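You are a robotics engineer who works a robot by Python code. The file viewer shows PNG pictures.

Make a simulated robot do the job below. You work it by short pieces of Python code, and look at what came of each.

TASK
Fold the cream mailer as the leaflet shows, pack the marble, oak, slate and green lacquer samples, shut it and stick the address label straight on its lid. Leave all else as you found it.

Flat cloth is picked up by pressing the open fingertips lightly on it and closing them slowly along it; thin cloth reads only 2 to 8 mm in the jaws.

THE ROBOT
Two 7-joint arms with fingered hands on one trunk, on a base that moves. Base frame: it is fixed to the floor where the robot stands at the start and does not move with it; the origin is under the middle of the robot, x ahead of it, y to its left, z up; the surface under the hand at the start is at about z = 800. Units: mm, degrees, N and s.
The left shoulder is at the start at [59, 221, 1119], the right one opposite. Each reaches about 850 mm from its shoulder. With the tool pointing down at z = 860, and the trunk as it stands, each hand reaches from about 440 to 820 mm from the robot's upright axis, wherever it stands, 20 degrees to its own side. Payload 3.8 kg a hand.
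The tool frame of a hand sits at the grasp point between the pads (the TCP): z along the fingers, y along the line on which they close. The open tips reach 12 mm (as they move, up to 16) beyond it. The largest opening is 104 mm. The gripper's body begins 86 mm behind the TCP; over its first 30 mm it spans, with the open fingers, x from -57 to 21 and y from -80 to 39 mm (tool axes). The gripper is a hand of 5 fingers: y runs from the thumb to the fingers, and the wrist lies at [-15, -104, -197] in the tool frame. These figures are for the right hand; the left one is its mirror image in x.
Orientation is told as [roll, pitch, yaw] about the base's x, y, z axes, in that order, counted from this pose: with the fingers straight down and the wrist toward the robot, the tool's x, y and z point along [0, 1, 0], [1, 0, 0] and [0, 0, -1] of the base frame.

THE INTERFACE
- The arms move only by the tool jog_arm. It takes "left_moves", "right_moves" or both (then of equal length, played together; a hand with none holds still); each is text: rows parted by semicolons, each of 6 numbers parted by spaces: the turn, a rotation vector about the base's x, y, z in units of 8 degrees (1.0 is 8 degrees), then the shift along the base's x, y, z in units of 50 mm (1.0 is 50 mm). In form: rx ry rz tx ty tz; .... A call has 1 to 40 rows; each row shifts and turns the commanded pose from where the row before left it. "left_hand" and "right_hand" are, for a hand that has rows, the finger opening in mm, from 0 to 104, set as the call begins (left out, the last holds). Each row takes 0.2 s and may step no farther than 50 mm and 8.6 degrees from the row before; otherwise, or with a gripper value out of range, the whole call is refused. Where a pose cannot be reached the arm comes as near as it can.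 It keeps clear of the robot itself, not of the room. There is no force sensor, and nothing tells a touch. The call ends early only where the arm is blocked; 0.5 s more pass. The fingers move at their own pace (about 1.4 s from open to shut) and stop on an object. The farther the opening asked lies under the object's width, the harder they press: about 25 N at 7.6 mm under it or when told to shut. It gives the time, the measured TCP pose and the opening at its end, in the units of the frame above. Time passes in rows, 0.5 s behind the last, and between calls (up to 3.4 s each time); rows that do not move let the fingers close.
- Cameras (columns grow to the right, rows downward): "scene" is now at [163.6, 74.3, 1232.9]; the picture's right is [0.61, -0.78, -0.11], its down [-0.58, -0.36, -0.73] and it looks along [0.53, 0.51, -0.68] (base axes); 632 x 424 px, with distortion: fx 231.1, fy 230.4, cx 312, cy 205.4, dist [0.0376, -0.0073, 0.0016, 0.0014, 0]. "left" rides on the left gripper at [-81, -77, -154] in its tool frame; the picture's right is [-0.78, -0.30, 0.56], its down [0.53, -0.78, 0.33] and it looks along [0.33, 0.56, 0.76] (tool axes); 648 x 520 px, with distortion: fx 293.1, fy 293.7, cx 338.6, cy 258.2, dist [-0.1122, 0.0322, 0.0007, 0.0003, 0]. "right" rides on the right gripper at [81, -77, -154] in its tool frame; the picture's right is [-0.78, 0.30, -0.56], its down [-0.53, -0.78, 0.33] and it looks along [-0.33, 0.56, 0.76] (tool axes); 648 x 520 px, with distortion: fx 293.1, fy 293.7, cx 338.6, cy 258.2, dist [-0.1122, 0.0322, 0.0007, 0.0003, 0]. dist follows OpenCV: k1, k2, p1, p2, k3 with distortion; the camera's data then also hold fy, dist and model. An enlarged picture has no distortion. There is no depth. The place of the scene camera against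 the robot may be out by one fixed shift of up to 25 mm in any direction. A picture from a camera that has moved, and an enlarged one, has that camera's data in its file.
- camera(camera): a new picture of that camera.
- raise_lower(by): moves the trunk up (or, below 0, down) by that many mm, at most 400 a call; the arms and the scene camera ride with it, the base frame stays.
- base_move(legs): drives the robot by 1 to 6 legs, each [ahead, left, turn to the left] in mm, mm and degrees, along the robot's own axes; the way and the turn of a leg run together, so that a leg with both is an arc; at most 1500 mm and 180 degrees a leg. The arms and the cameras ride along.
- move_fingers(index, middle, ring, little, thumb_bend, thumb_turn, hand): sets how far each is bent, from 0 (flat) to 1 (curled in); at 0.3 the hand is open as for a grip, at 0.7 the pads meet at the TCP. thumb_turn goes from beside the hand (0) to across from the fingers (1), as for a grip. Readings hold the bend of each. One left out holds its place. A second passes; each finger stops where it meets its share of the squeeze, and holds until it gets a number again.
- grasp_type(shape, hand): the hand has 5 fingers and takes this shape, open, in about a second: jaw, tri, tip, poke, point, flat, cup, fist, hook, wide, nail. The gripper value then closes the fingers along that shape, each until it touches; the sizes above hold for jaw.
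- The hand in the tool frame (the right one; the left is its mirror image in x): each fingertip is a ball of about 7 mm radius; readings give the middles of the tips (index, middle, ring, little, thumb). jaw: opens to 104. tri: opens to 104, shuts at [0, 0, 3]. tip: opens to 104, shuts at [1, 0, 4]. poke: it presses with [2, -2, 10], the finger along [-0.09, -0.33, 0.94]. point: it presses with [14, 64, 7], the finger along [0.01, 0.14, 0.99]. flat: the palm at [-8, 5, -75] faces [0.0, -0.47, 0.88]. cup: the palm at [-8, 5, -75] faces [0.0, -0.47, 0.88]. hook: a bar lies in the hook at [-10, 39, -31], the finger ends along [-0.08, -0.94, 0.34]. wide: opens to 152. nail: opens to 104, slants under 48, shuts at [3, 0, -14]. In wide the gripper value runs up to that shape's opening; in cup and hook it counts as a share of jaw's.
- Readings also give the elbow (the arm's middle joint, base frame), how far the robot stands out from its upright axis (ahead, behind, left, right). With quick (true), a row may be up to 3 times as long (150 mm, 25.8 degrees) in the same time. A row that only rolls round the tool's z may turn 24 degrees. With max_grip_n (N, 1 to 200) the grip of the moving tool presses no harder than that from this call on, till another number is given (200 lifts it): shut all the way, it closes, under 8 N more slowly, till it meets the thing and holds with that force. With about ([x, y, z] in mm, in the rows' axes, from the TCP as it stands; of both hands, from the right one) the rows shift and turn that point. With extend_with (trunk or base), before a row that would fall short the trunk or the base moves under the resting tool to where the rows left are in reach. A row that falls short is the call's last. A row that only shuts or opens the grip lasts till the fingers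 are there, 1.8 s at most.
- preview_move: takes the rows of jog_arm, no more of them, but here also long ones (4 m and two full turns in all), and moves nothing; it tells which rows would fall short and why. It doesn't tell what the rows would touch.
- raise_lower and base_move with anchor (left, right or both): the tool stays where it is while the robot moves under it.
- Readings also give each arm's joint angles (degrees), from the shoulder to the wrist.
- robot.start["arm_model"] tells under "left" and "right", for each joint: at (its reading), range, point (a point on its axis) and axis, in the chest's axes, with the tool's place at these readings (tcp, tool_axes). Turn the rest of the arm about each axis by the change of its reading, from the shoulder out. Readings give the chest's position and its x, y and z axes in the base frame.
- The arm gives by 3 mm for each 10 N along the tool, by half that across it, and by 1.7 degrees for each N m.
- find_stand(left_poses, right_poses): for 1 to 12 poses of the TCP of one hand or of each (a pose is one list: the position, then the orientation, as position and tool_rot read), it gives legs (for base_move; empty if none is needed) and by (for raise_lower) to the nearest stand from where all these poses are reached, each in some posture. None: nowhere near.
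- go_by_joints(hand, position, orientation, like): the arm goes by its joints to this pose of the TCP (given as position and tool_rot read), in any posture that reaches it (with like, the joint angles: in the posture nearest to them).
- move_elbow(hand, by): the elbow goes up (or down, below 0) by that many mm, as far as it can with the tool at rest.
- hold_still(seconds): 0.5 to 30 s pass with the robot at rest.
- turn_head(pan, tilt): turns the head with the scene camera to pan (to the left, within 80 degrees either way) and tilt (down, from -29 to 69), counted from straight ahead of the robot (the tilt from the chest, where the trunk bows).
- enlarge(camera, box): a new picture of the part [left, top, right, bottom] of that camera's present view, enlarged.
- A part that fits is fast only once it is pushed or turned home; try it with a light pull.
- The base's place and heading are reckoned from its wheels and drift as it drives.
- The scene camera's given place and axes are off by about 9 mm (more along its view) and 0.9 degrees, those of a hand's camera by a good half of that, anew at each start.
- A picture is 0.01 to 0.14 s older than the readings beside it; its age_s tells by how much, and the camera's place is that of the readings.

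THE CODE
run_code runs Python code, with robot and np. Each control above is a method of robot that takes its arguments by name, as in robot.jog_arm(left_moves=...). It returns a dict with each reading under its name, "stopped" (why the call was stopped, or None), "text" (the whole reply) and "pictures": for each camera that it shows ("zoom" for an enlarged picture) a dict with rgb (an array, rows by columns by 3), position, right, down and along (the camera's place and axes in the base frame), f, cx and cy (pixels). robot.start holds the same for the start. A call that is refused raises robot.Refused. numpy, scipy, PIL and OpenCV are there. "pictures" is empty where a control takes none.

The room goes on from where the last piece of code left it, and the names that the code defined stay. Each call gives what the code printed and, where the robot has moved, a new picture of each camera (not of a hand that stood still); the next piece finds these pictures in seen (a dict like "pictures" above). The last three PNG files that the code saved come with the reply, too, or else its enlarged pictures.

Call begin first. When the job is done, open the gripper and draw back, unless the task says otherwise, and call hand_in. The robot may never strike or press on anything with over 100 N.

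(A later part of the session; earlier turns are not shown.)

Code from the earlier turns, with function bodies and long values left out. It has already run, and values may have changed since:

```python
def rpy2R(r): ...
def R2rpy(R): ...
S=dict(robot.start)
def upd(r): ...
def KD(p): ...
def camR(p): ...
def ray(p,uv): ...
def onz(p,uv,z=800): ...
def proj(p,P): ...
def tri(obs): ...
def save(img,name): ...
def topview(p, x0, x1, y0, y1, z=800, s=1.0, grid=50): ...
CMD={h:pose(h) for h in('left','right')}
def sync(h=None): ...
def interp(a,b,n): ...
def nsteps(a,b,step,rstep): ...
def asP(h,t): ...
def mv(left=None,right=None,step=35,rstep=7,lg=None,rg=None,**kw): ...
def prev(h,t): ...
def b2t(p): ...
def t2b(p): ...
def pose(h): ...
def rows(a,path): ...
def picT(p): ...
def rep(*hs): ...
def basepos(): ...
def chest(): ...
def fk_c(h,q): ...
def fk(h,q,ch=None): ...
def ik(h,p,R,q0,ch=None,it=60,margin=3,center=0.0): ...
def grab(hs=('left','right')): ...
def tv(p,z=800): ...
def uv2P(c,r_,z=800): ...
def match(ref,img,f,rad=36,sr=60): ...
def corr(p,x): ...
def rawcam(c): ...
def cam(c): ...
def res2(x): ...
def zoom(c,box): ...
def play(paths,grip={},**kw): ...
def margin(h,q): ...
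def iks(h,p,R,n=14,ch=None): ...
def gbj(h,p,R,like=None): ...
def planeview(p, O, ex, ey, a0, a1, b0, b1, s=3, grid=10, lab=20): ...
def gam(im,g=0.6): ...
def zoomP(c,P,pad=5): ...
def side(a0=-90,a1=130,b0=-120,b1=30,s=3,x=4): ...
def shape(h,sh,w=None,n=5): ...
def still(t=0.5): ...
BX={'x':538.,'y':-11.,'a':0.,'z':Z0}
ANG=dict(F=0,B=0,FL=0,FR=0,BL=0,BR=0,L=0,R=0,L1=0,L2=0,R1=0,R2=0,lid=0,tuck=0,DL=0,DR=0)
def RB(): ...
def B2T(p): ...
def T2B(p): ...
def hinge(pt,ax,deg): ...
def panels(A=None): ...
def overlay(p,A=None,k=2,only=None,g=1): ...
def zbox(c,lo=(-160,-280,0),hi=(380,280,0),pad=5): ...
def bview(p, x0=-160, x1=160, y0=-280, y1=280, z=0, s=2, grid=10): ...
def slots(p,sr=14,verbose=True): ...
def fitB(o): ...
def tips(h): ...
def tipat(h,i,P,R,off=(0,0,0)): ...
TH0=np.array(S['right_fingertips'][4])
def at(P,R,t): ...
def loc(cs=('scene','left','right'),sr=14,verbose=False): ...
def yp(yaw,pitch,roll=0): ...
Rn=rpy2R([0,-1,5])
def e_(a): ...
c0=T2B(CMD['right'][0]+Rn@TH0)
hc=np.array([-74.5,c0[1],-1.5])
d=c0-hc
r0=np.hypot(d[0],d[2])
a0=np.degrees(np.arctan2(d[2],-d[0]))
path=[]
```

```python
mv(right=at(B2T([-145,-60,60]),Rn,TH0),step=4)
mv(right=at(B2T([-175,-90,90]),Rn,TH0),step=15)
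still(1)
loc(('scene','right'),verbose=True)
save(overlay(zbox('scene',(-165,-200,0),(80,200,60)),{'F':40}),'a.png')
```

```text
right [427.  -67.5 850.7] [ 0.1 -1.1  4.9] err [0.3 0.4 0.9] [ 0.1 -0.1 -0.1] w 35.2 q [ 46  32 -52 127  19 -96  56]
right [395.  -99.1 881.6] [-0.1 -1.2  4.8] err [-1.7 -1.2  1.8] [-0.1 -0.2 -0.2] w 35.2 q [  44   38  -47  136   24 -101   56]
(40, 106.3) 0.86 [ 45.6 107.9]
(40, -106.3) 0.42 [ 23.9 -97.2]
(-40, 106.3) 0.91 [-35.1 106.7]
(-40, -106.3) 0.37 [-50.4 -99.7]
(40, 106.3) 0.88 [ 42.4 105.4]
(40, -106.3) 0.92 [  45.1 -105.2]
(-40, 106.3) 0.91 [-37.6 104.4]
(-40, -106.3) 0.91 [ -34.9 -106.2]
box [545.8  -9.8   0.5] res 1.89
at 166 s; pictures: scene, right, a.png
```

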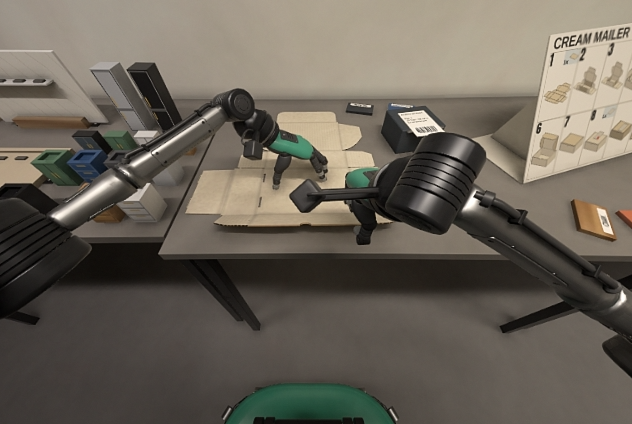

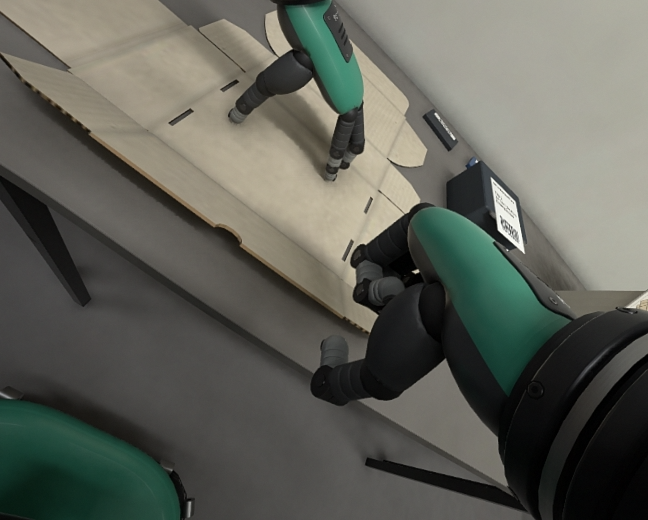

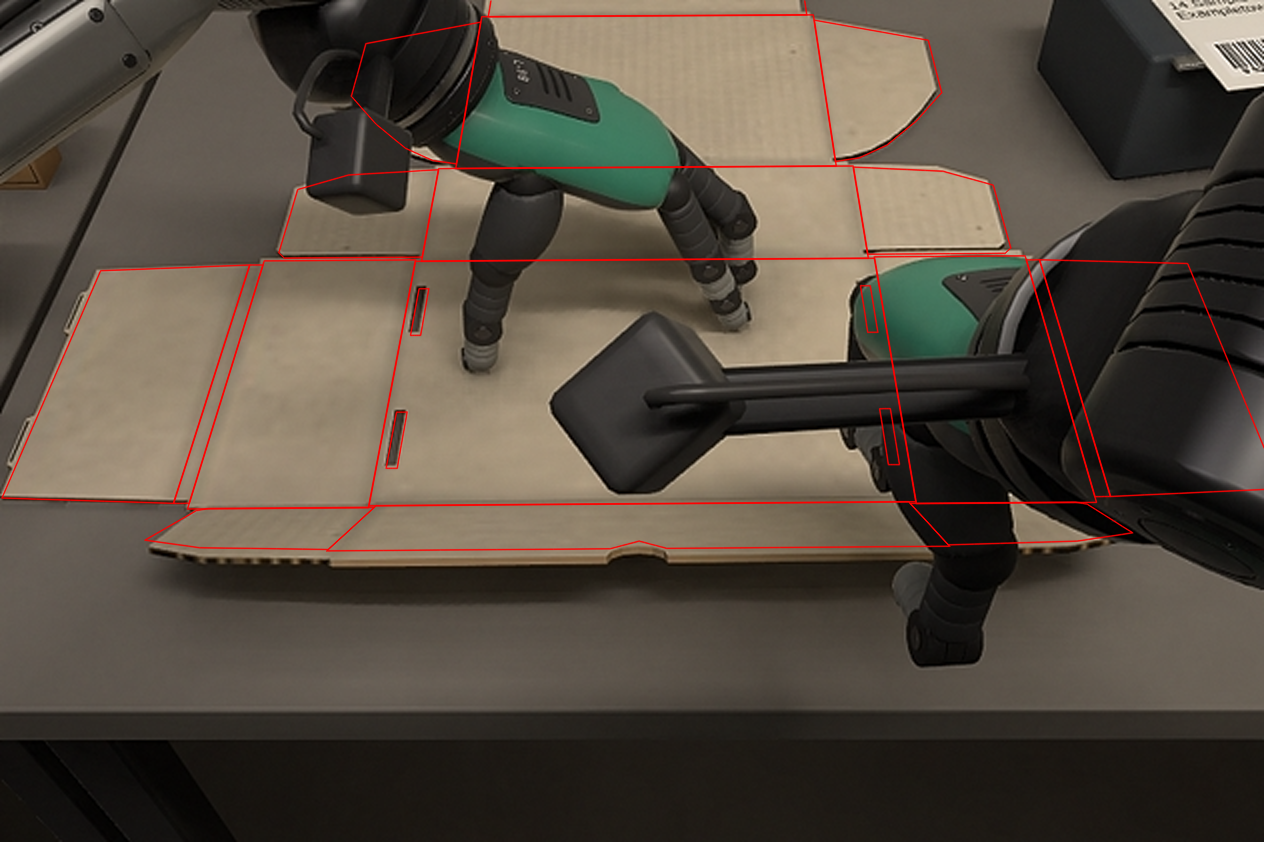

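```python
ANG['F']=37
def BR(yaw,pitch=0,roll=0): return RB()@rpy2R([roll,pitch,yaw])
mv(left=(CMD['left'][0]+[0,0,20],None),step=8,lg=104)
print(prev('left',(B2T([103,0,25]),BR(-80))))
mv(left=(B2T([103,0,25]),BR(-80)))
loc(('scene','right','left'))
mv(left=(B2T([103,0,5]),BR(-80)),step=5)
print(T2B(tips('left')), b2t(S['left_elbow']))
```

```text
left [562.8   5.3 828.6] [ -0.3  -0.1 -75.1] err [-0.3 -0.  -0.1] [-0.2  0.3 -0.1] w 96.9 q [ 69  22 -56  72  79 -70 -39]
left hand would fall short: row 1 (row 1: the arm is stretched; short by 8.0 mm and 0.0 degrees; the last pose is in reach with the trunk moved by -150.0 mm; with extend_with the robot looks for a place from which the rows are in reach)
left fingertips at the last pose, as now bent (base frame): [[528.0, 482.0, 827.0], [544.0, 489.0, 826.0], [559.0, 497.0, 830.0], [571.0, 506.0, 849.0], [477.0, 587.0, 829.0]]
NOTE ['left hand out of reach, approached as far as the arm can: row 3 (row 3: the arm is stretched; short by 7.0 mm and 0.0 degrees)']
Traceback (most recent call last):
  File "code42", line 6, in <module>
    mv(left=(B2T([103,0,25]),BR(-80)))
    ~~^^^^^^^^^^^^^^^^^^^^^^^^^^^^^^^^
  File "code5", line 49, in mv
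    r=play({h:interp(CMD[h],T[h],n) for h in T},{'left':lg,'right':rg},**kw)
  File "code20", line 17, in play
    raise RuntimeError('move cut short')
RuntimeError: move cut short
at 170 s; pictures: scene, left
```

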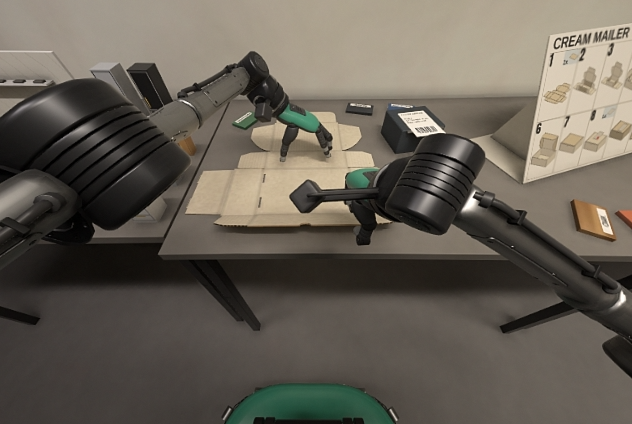

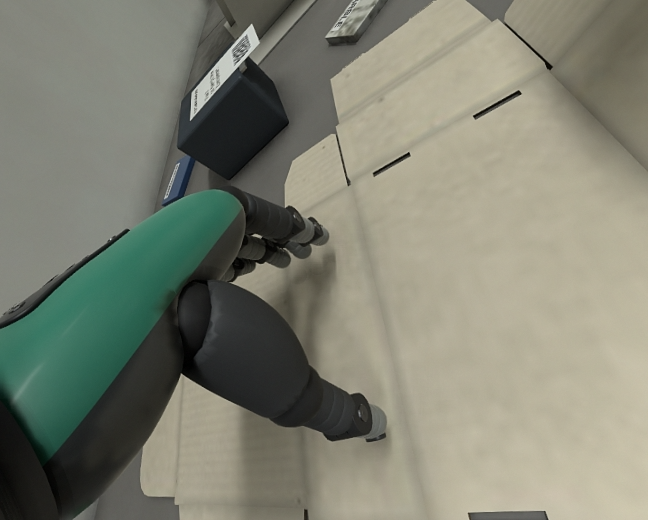

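```python
mv(left=(B2T([20,20,110]),BR(-70)),right=(B2T([-165,-130,110]),BR(35)))
r=upd(robot.base_move(legs=[[75,0,0]])); sync(); print(basepos(),S['stands out'])
loc(('scene','right','left'),verbose=True)
print(prev('left',(B2T([103,0,5]),BR(-78))))
print(prev('right',at(B2T([-150,-70,35]),BR(30),TH0)))
```

```text
left [565.7  12.  912.9] [  0.3  -0.1 -69.4] err [ 0.1  1.6 -1.3] [ 0.  -0.3  0.1] w 96.9 q [ 76  25 -54  78  79 -75 -27]
right [ 382.9 -141.7  915.3] [-0.2 -0.5 35.6] err [ 1.  -0.5  1.1] [ 0.1 -0.5  0.1] w 35.2 q [ 40  55 -30 139  57 -82  24]
[ 44.9 -16.6  -0.1] [666.0, 354.0, 402.0, 528.0]
(40, 106.3) 0.91 [ 41.4 107.9]
(40, -106.3) 0.9 [  42.9 -104.4]
(-40, 106.3) 0.91 [-39.1 107.4]
(-40, -106.3) 0.91 [ -37.6 -104.9]
(40, 106.3) 0.93 [ 41.1 106.9]
(40, -106.3) 0.41 [  42.9 -105.2]
(-40, 106.3) 0.94 [-39.1 106.4]
(-40, -106.3) 0.93 [ -37.9 -105.4]
(40, 106.3) 0.9 [ 42.6 105.2]
(40, -106.3) 0.91 [  43.6 -108.7]
(-40, 106.3) 0.58 [-29.1 104.7]
(-40, -106.3) 0.92 [ -37.1 -109.2]
box [547.9  -9.7   0.8] res 2.77
every row is in reach
left fingertips at the last pose, as now bent (base frame): [[531.0, 484.0, 807.0], [546.0, 492.0, 806.0], [561.0, 500.0, 810.0], [573.0, 510.0, 829.0], [476.0, 587.0, 809.0]]
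every row is in reach
right fingertips at the last pose, as now bent (base frame): [[302.0, 409.0, 883.0], [313.0, 401.0, 872.0], [323.0, 388.0, 880.0], [331.0, 380.0, 887.0], [289.0, 388.0, 840.0]]
at 177 s; pictures: scene, right, left, 259_zoom.png, 261_zoom.png, 263_zoom.png
```

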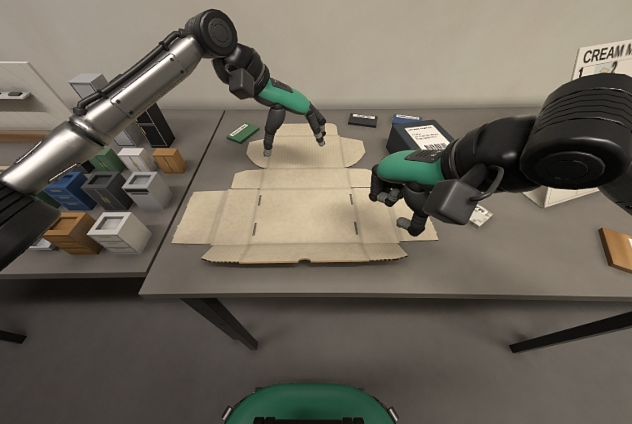

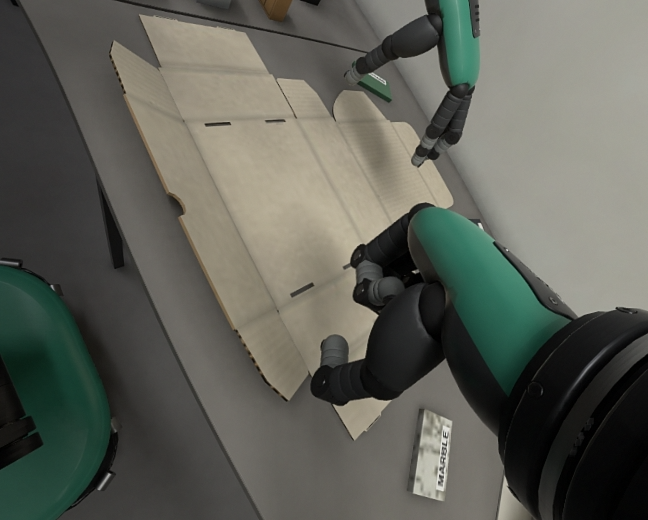

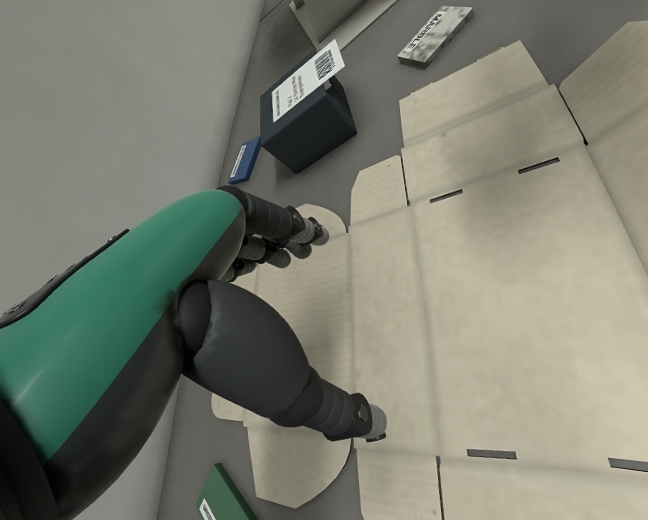

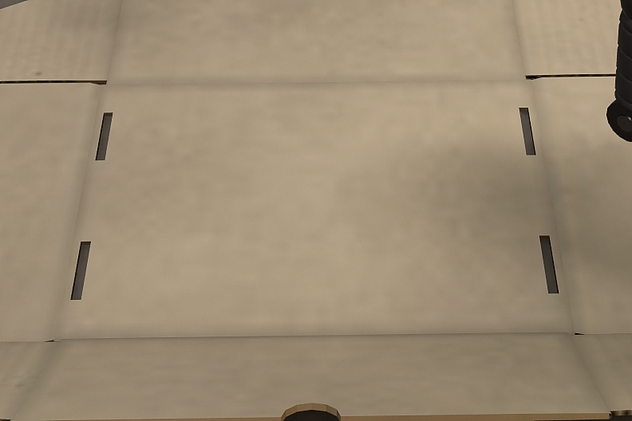

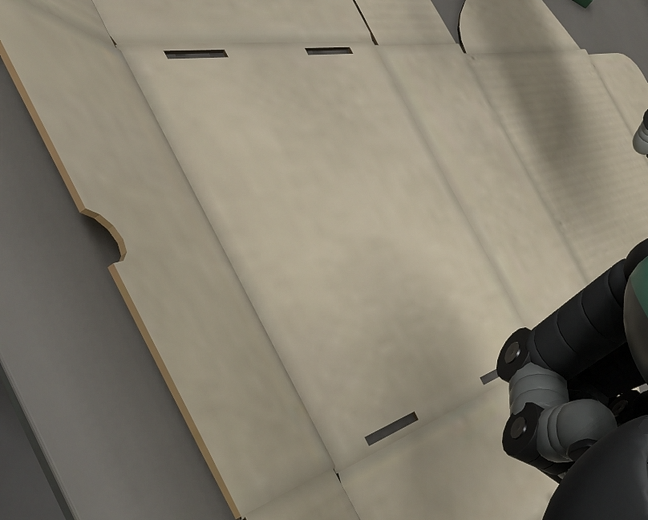

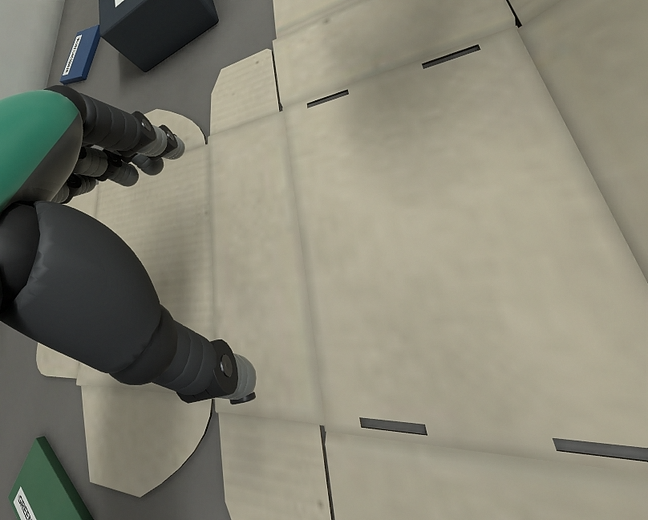

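```python
mv(left=(B2T([103,0,25]),BR(-80)))
mv(left=(B2T([103,0,5]),BR(-80)),step=5)
print(T2B(tips('left')), T2B(b2t(S['left_elbow'])))
Rn=BR(15)
mv(right=at(B2T([-165,-55,70]),Rn,TH0))
mv(right=at(B2T([-158,-55,42]),Rn,TH0),step=10)
mv(right=at(B2T([-143,-55,31]),Rn,TH0),step=6)
mv(right=at(B2T([-131,-55,26]),Rn,TH0),step=5)
save(overlay(cam('right')),'a.png')
```

```text
left [649.9  -7.1 828.5] [ -0.1   0.1 -79. ] err [-1.   1.2 -0.7] [0.1 0.1 0.2] w 96.9 q [ 72  18 -56  64  81 -71 -45]
left [648.1  -9.  814. ] [  0.1  -0.5 -78.9] err [-2.8 -0.8  4.8] [-0.5 -0.2  0.3] w 96.9 q [ 70  17 -56  63  80 -69 -47]
[[105.1 -59.1   8.1]
 [122.1 -56.2   6.1]
 [138.6 -54.8  10.2]
 [152.8 -48.8  29.2]
 [ 90.2  57.6   8.1]] [-183.9  281.3  184.8]
right [410.1 -58.4 859.4] [ 0.1 -0.6 15.6] err [-2.7  0.8  0.1] [ 0.3 -0.6 -0.2] w 35.2 q [  40   36  -54  143   20 -100   54]
right [417.4 -58.5 831.4] [ 0.  -0.3 15.7] err [-2.5  0.6  0.1] [ 0.1 -0.3 -0.1] w 35.2 q [ 38  38 -55 140  17 -94  53]
right [433.3 -56.9 819.9] [ 0.  -0.3 15.7] err [-1.5  2.1 -0.4] [ 0.1 -0.3 -0.1] w 35.2 q [ 38  38 -55 137  17 -91  52]
right [445.5 -57.6 817.4] [ 0.  -0.2 15.9] err [-1.3  1.2  2.1] [ 0.1 -0.2  0.1] w 35.2 q [ 38  37 -55 134  18 -90  51]
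at 187 s; pictures: scene, right, left, a.png
```

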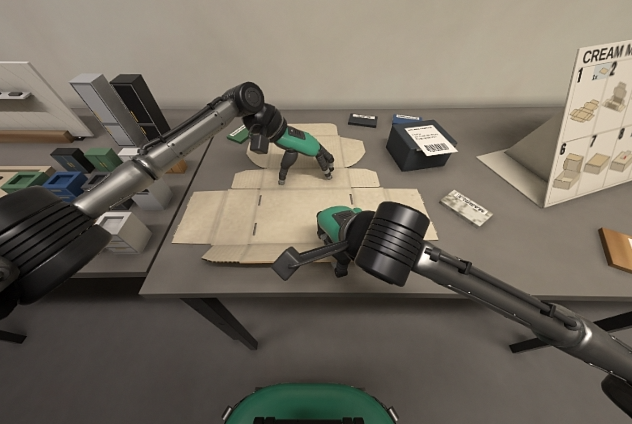

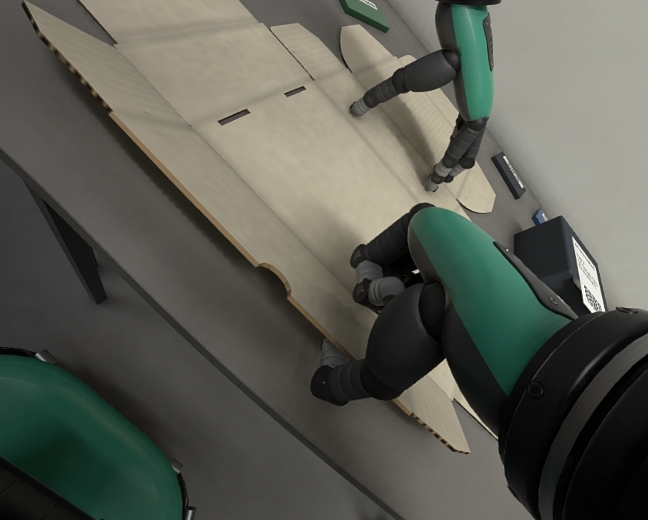

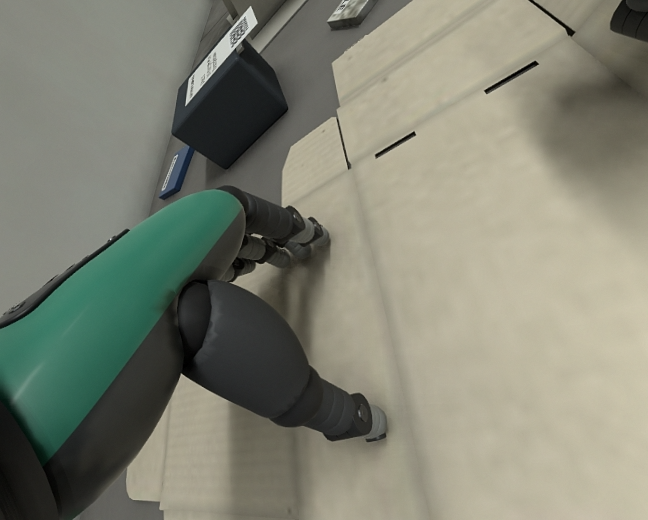

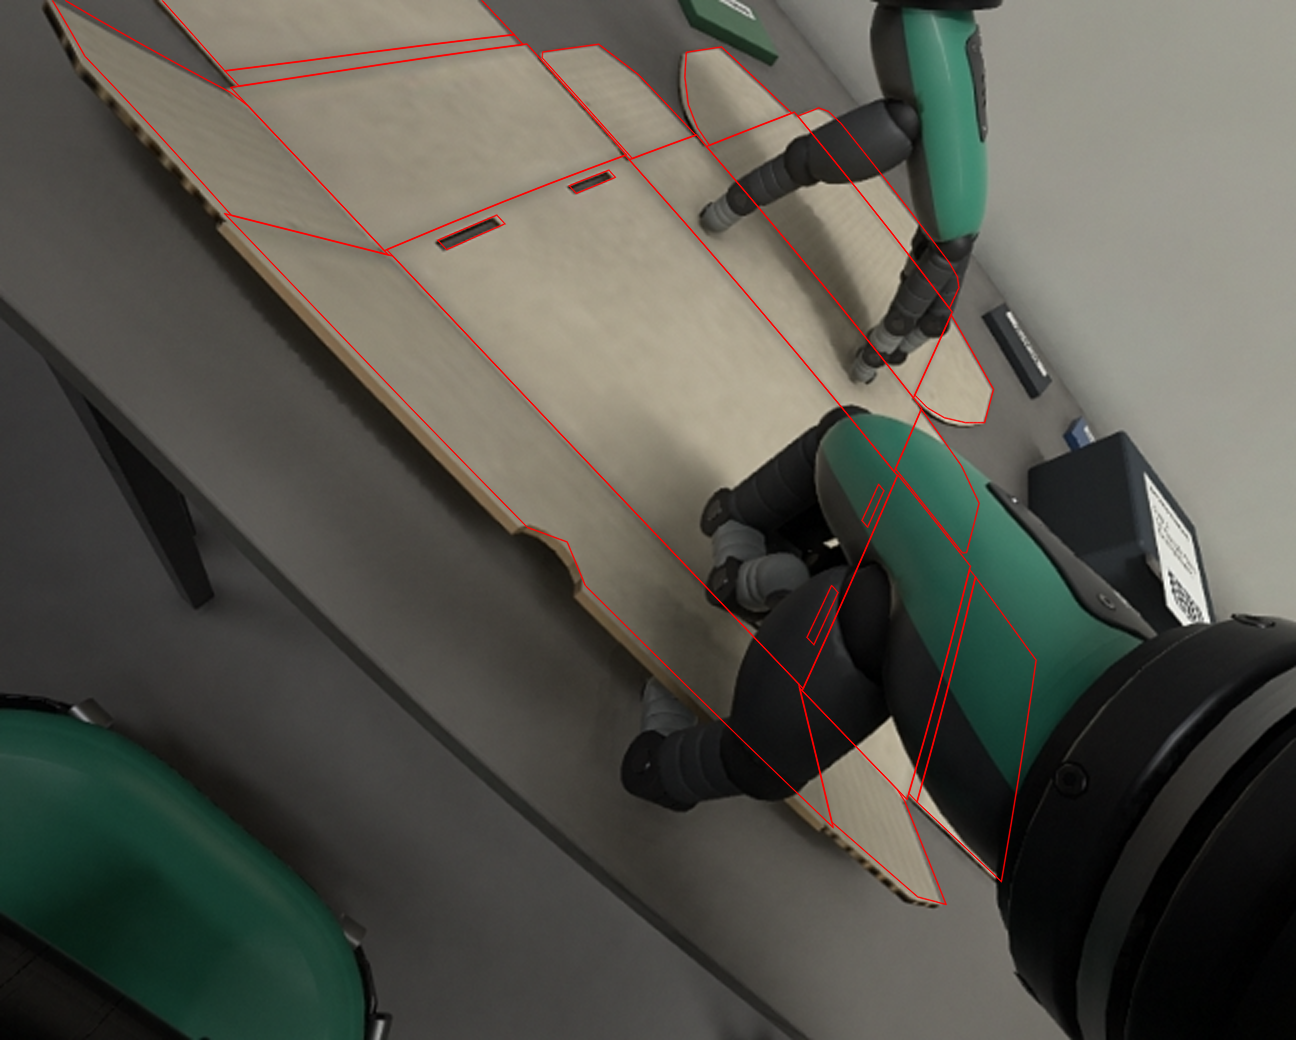

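```python
def ok(paths):
    for i in range(0,1):
        a={h+'_moves':rows(CMD[h],p[::max(1,int(np.ceil(len(p)/39)))]+[p[-1]]) for h,p in paths.items()}
        t=robot.preview_move(**a)['text']
        if 'short' in t: print(t);raise RuntimeError('preview short')
def splay(paths,grip={},**kw):
    ok(paths);r=play(paths,grip,**kw);rep(*paths.keys());return r
def bk(a,r): return B2T([76-r*np.cos(np.radians(a)),-55,-1.5+r*np.sin(np.radians(a))])
path=[at(bk(a,np.interp(a,[7.6,25],[208.8,203])),Rn,TH0) for a in np.arange(9,35.1,1.5)]
ok({'right':[at(bk(a,203),Rn,TH0) for a in np.arange(9,54,3)]})
splay({'right':path});rep('left')
```

```text
right [483.4 -57.6 902.5] [ 0.  -0.4 15.7] err [-3.1  0.6 -0.3] [ 0.1 -0.4 -0.1] w 35.8 q [  50   31  -47  131   30 -100   47]
left [650.2  -8.  815.1] [  0.3  -0.9 -78.8] err [-0.6  0.2  5.9] [-0.8 -0.5  0.4] w 96.0 q [ 70  17 -56  64  80 -69 -47]
at 193 s; pictures: scene, right
```

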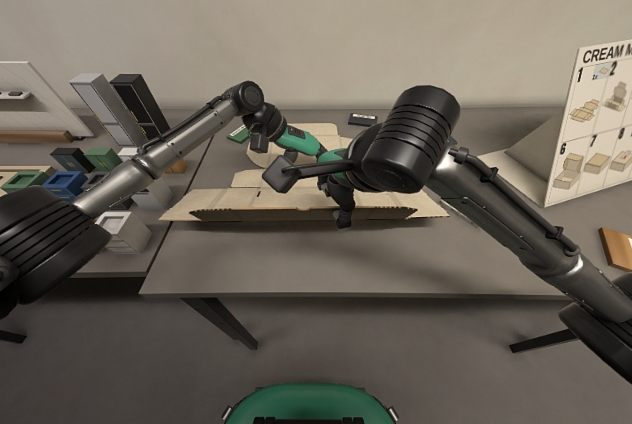

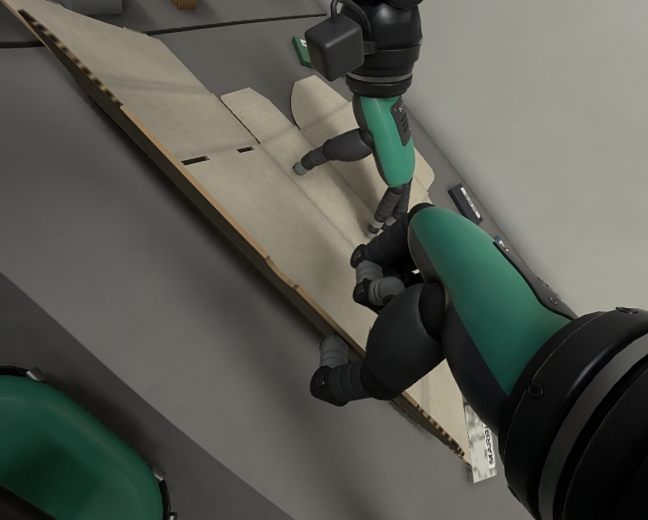

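```python
path=[at(bk(a,np.interp(a,[35,45],[203,199])),Rn,TH0) for a in np.arange(36,53.1,1.5)]
splay({'right':path});rep('left')
```

```text
right [530.  -57.3 946.8] [ 0.1 -0.2 15.8] err [-2.7  0.2  1.1] [ 0.2 -0.2  0. ] w 35.8 q [  58   26  -43  122   35 -102   42]
left [650.3  -8.4 814.8] [  0.3  -0.7 -78.7] err [-0.5 -0.1  5.6] [-0.6 -0.4  0.5] w 103.9 q [ 70  17 -56  64  80 -69 -47]
at 198 s; pictures: scene, right, left
```

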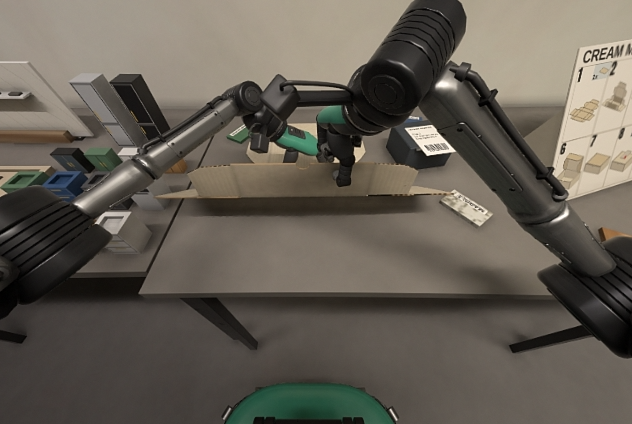

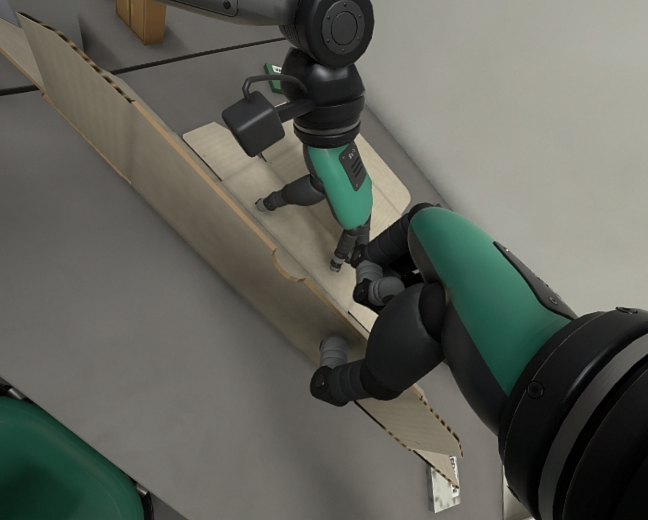

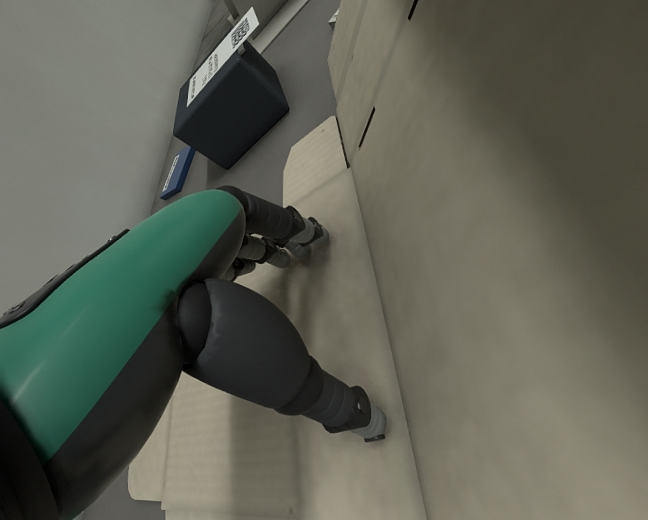

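```python
path=[at(bk(a,np.interp(a,[20,35,45],[209,203,199])),Rn,TH0) for a in np.arange(51,17,-3)]
splay({'right':path})
mv(right=at(B2T([-160,-70,75]),BR(25),TH0),step=10)
save(cam('scene')['rgb'],'a.png')
mv(right=at(B2T([-160,-150,130]),BR(35),TH0),step=25)
mv(left=(B2T([90,0,40]),BR(-80)),step=6)
mv(left=(B2T([20,20,130]),BR(-70)),step=20)
```

```text
right [452.7 -58.4 853.1] [ 0.1 -0.3 15.8] err [-2.3  0.3  0.7] [ 0.2 -0.3  0. ] w 35.3 q [ 43  35 -52 135  23 -95  51]
right [413.2 -68.4 864.5] [ 0.  -0.3 25.8] err [-3.   0.8  0.2] [ 0.1 -0.3  0. ] w 35.3 q [ 40  42 -49 144  30 -92  45]
NOTE ['right hand out of reach, approached as far as the arm can: row 1 (row 1: joint 4 at its end (1 is at the shoulder); short by 13.0 mm and 1.0 degrees)']
Traceback (most recent call last):
  File "code47", line 6, in <module>
    mv(right=at(B2T([-160,-150,130]),BR(35),TH0),step=25)
    ~~^^^^^^^^^^^^^^^^^^^^^^^^^^^^^^^^^^^^^^^^^^^^^^^^^^^
  File "code5", line 49, in mv
    r=play({h:interp(CMD[h],T[h],n) for h in T},{'left':lg,'right':rg},**kw)
  File "code20", line 17, in play
    raise RuntimeError('move cut short')
RuntimeError: move cut short
at 204 s; pictures: scene, right, left, a.png
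```

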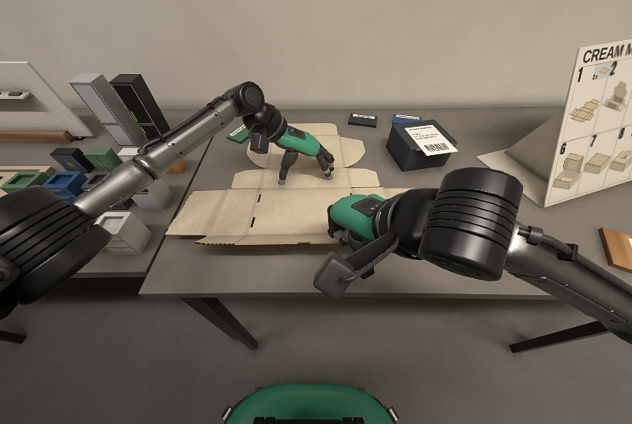

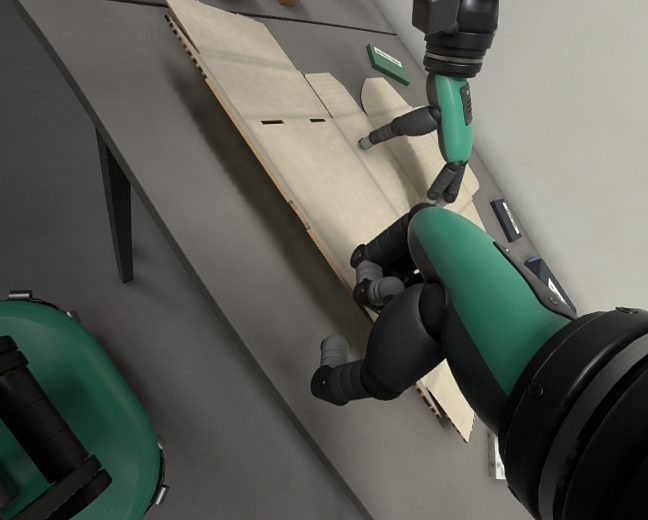

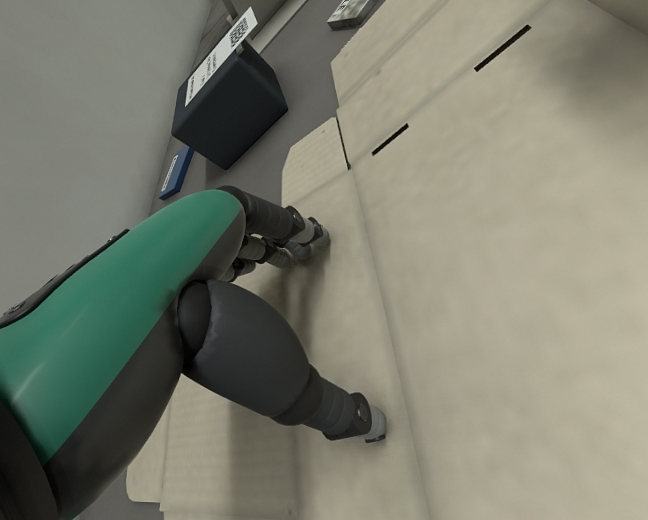

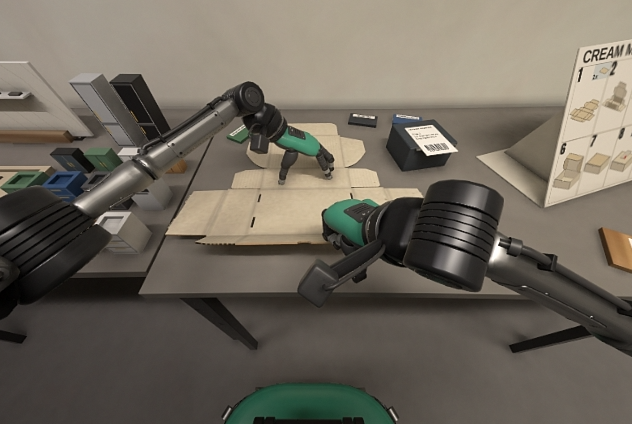

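```python
def smv(left=None,right=None,step=35,rstep=7,lg=None,rg=None,**kw):
    T={}
    if left is not None: T['left']=asP('left',left)
    if right is not None: T['right']=asP('right',right)
    n=max(nsteps(CMD[h],T[h],step,rstep) for h in T)
    return splay({h:interp(CMD[h],T[h],n) for h in T},{'left':lg,'right':rg},**kw)
smv(right=(CMD['right'][0]+[12,0,60],BR(40)),step=15)
smv(right=(B2T([-40,-190,160]),BR(50)))
smv(left=(B2T([92,0,40]),BR(-80)),step=6)
smv(left=(B2T([10,40,130]),BR(-70)),step=20)
loc(verbose=True)
save(overlay(zbox('scene'),{'B':12}),'a.png')
```

```text
right [428.9 -77.1 930.9] [-0.1  0.2 40.5] err [0.6 0.8 0. ] [-0.2  0.1 -0.3] w 35.3 q [ 49  43 -38 140  53 -92  29]
right [ 511.4 -199.6  965.7] [ 0.  -0.1 50.6] err [0.9 0.6 1.5] [ 0.1 -0.1 -0.2] w 35.3 q [ 48  55 -21 121  79 -85  -5]
left [638.7  -7.9 845.2] [ -0.1   0.2 -78.9] err [-1.2  0.5  1. ] [0.2 0.1 0.3] w 97.3 q [ 71  20 -55  70  80 -73 -42]
left [556.   29.  936.6] [  0.4  -0.1 -69.1] err [-1.3 -1.5  2.4] [ 0.  -0.4  0.1] w 97.3 q [ 70  37 -51 103  79 -77 -14]
(40, 106.3) 0.77 [ 48.9 109.2]
(40, -106.3) 0.8 [  49.6 -106.4]
(-40, 106.3) 0.81 [-24.1 113.7]
(-40, -106.3) 0.84 [ -24.1 -110.2]
(40, 106.3) 0.55 [ 40.4 105.7]
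(40, -106.3) 0.64 [  46.1 -113.2]
(-40, 106.3) 0.92 [-34.1 107.2]
(-40, -106.3) 0.4 [ -32.9 -122.9]
(40, 106.3) 0.53 [ 45.4 110.7]
(40, -106.3) 0.83 [  45.1 -106.2]
(-40, 106.3) 0.22 [-33.6 110.7]
(-40, -106.3) 0.87 [ -31.4 -101.7]
box [557.9  -7.9   0.6] res 6.3
at 214 s; pictures: scene, right, left, a.png
```

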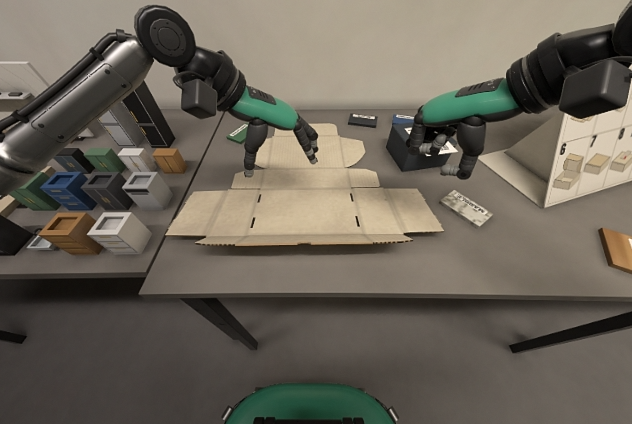

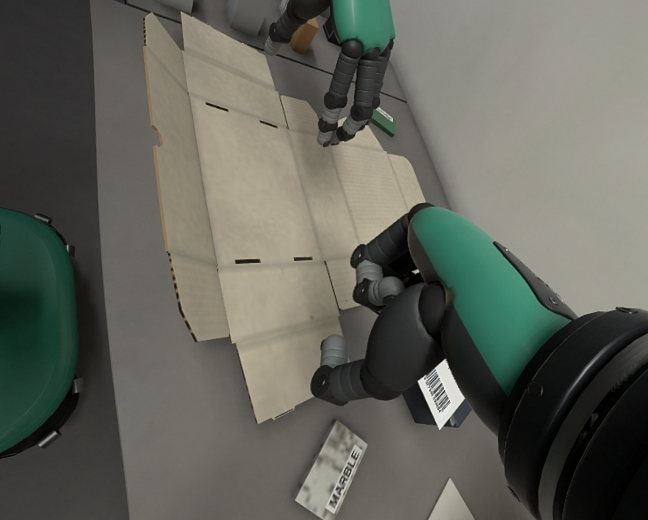

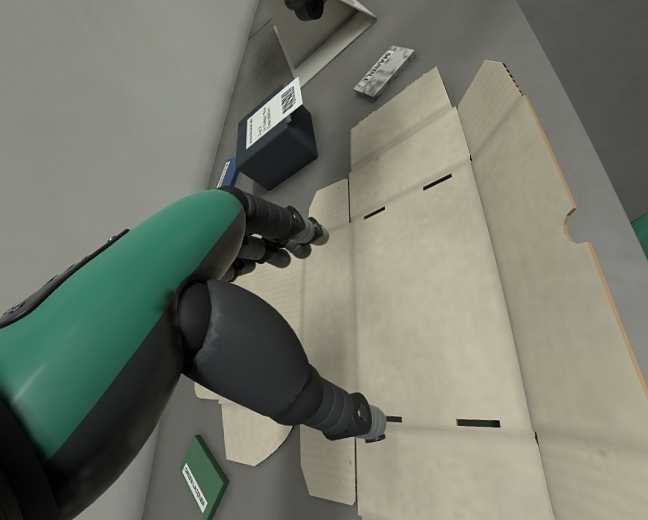

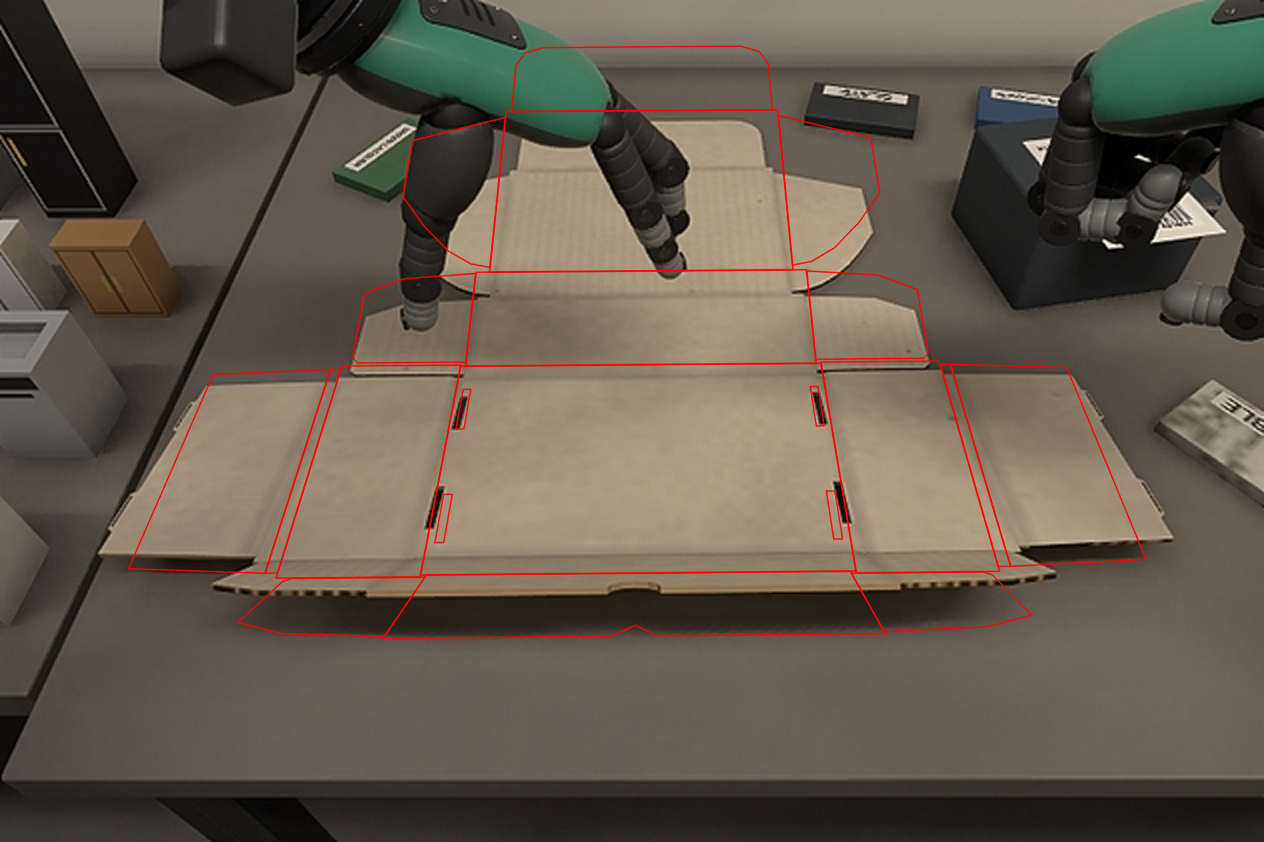

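```python
BX.update(x=548,y=-9.7,a=0.8)
shape('right','jaw',84)
r=upd(robot.base_move(legs=[[55,0,0]])); sync(); print(basepos(),S['stands out'])
smv(left=(B2T([40,230,150]),BR(-60)),right=(B2T([-15,-10,90]),BR(30)))
smv(right=(B2T([-15,-10,6]),BR(30)),step=6)
print(T2B(tips('right')))
loc(verbose=True)
save(topview(cam('scene'),400,1050,-450,550,z=801,s=1.2,grid=50),'a.png')
save(overlay(zbox('left',(70,-170,0),(380,190,70)),{'B':10}),'b.png')
```

```text
[101.5 -14.2  -0.2] [581.0, 358.0, 456.0, 534.0]
left [585.2 222.1 956. ] [  0.1  -0.2 -59.2] err [0.5 1.3 1.8] [-0.1 -0.2  0. ] w 97.3 q [ 56  68 -34 111  96 -75 -25]
right [531.8 -19.2 895.5] [-0.3  0.  30.7] err [-1.3  0.7  1.3] [-0.3 -0.2 -0.1] w 84.4 q [ 53  29 -51 128  36 -93  38]
right [532.2 -19.3 814.1] [-0.3 -0.4 30.6] err [-0.9  0.6  3.9] [-0.1 -0.5 -0.2] w 83.6 q [ 44  33 -56 124  27 -81  37]
[[ 23.6  19.7   5.9]
 [ 31.9   5.4   7.3]
 [ 40.1  -8.7  10.7]
 [ 46.7 -21.9  24.3]
 [-59.1 -34.8   6.4]]
(40, 106.3) 0.91 [ 39.4 107.4]
(40, -106.3) 0.26 [ 44.9 -94.9]
(-40, 106.3) 0.9 [-41.1 107.2]
(-40, -106.3) 0.89 [ -40.6 -104.9]
(40, 106.3) 0.93 [ 39.1 106.7]
(40, -106.3) 0.34 [  47.4 -107.4]
(-40, 106.3) 0.92 [-41.4 106.4]
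(-40, -106.3) 0.4 [ -41.1 -105.2]
(40, 106.3) 0.93 [ 37.9 105.9]
(40, -106.3) 0.9 [  38.1 -105.4]
(-40, 106.3) 0.92 [-42.1 105.9]
(-40, -106.3) 0.91 [ -42.1 -105.4]
box [546.5  -9.2   0.8] res 0.96
at 229 s; pictures: scene, right, left, a.png, b.png
```

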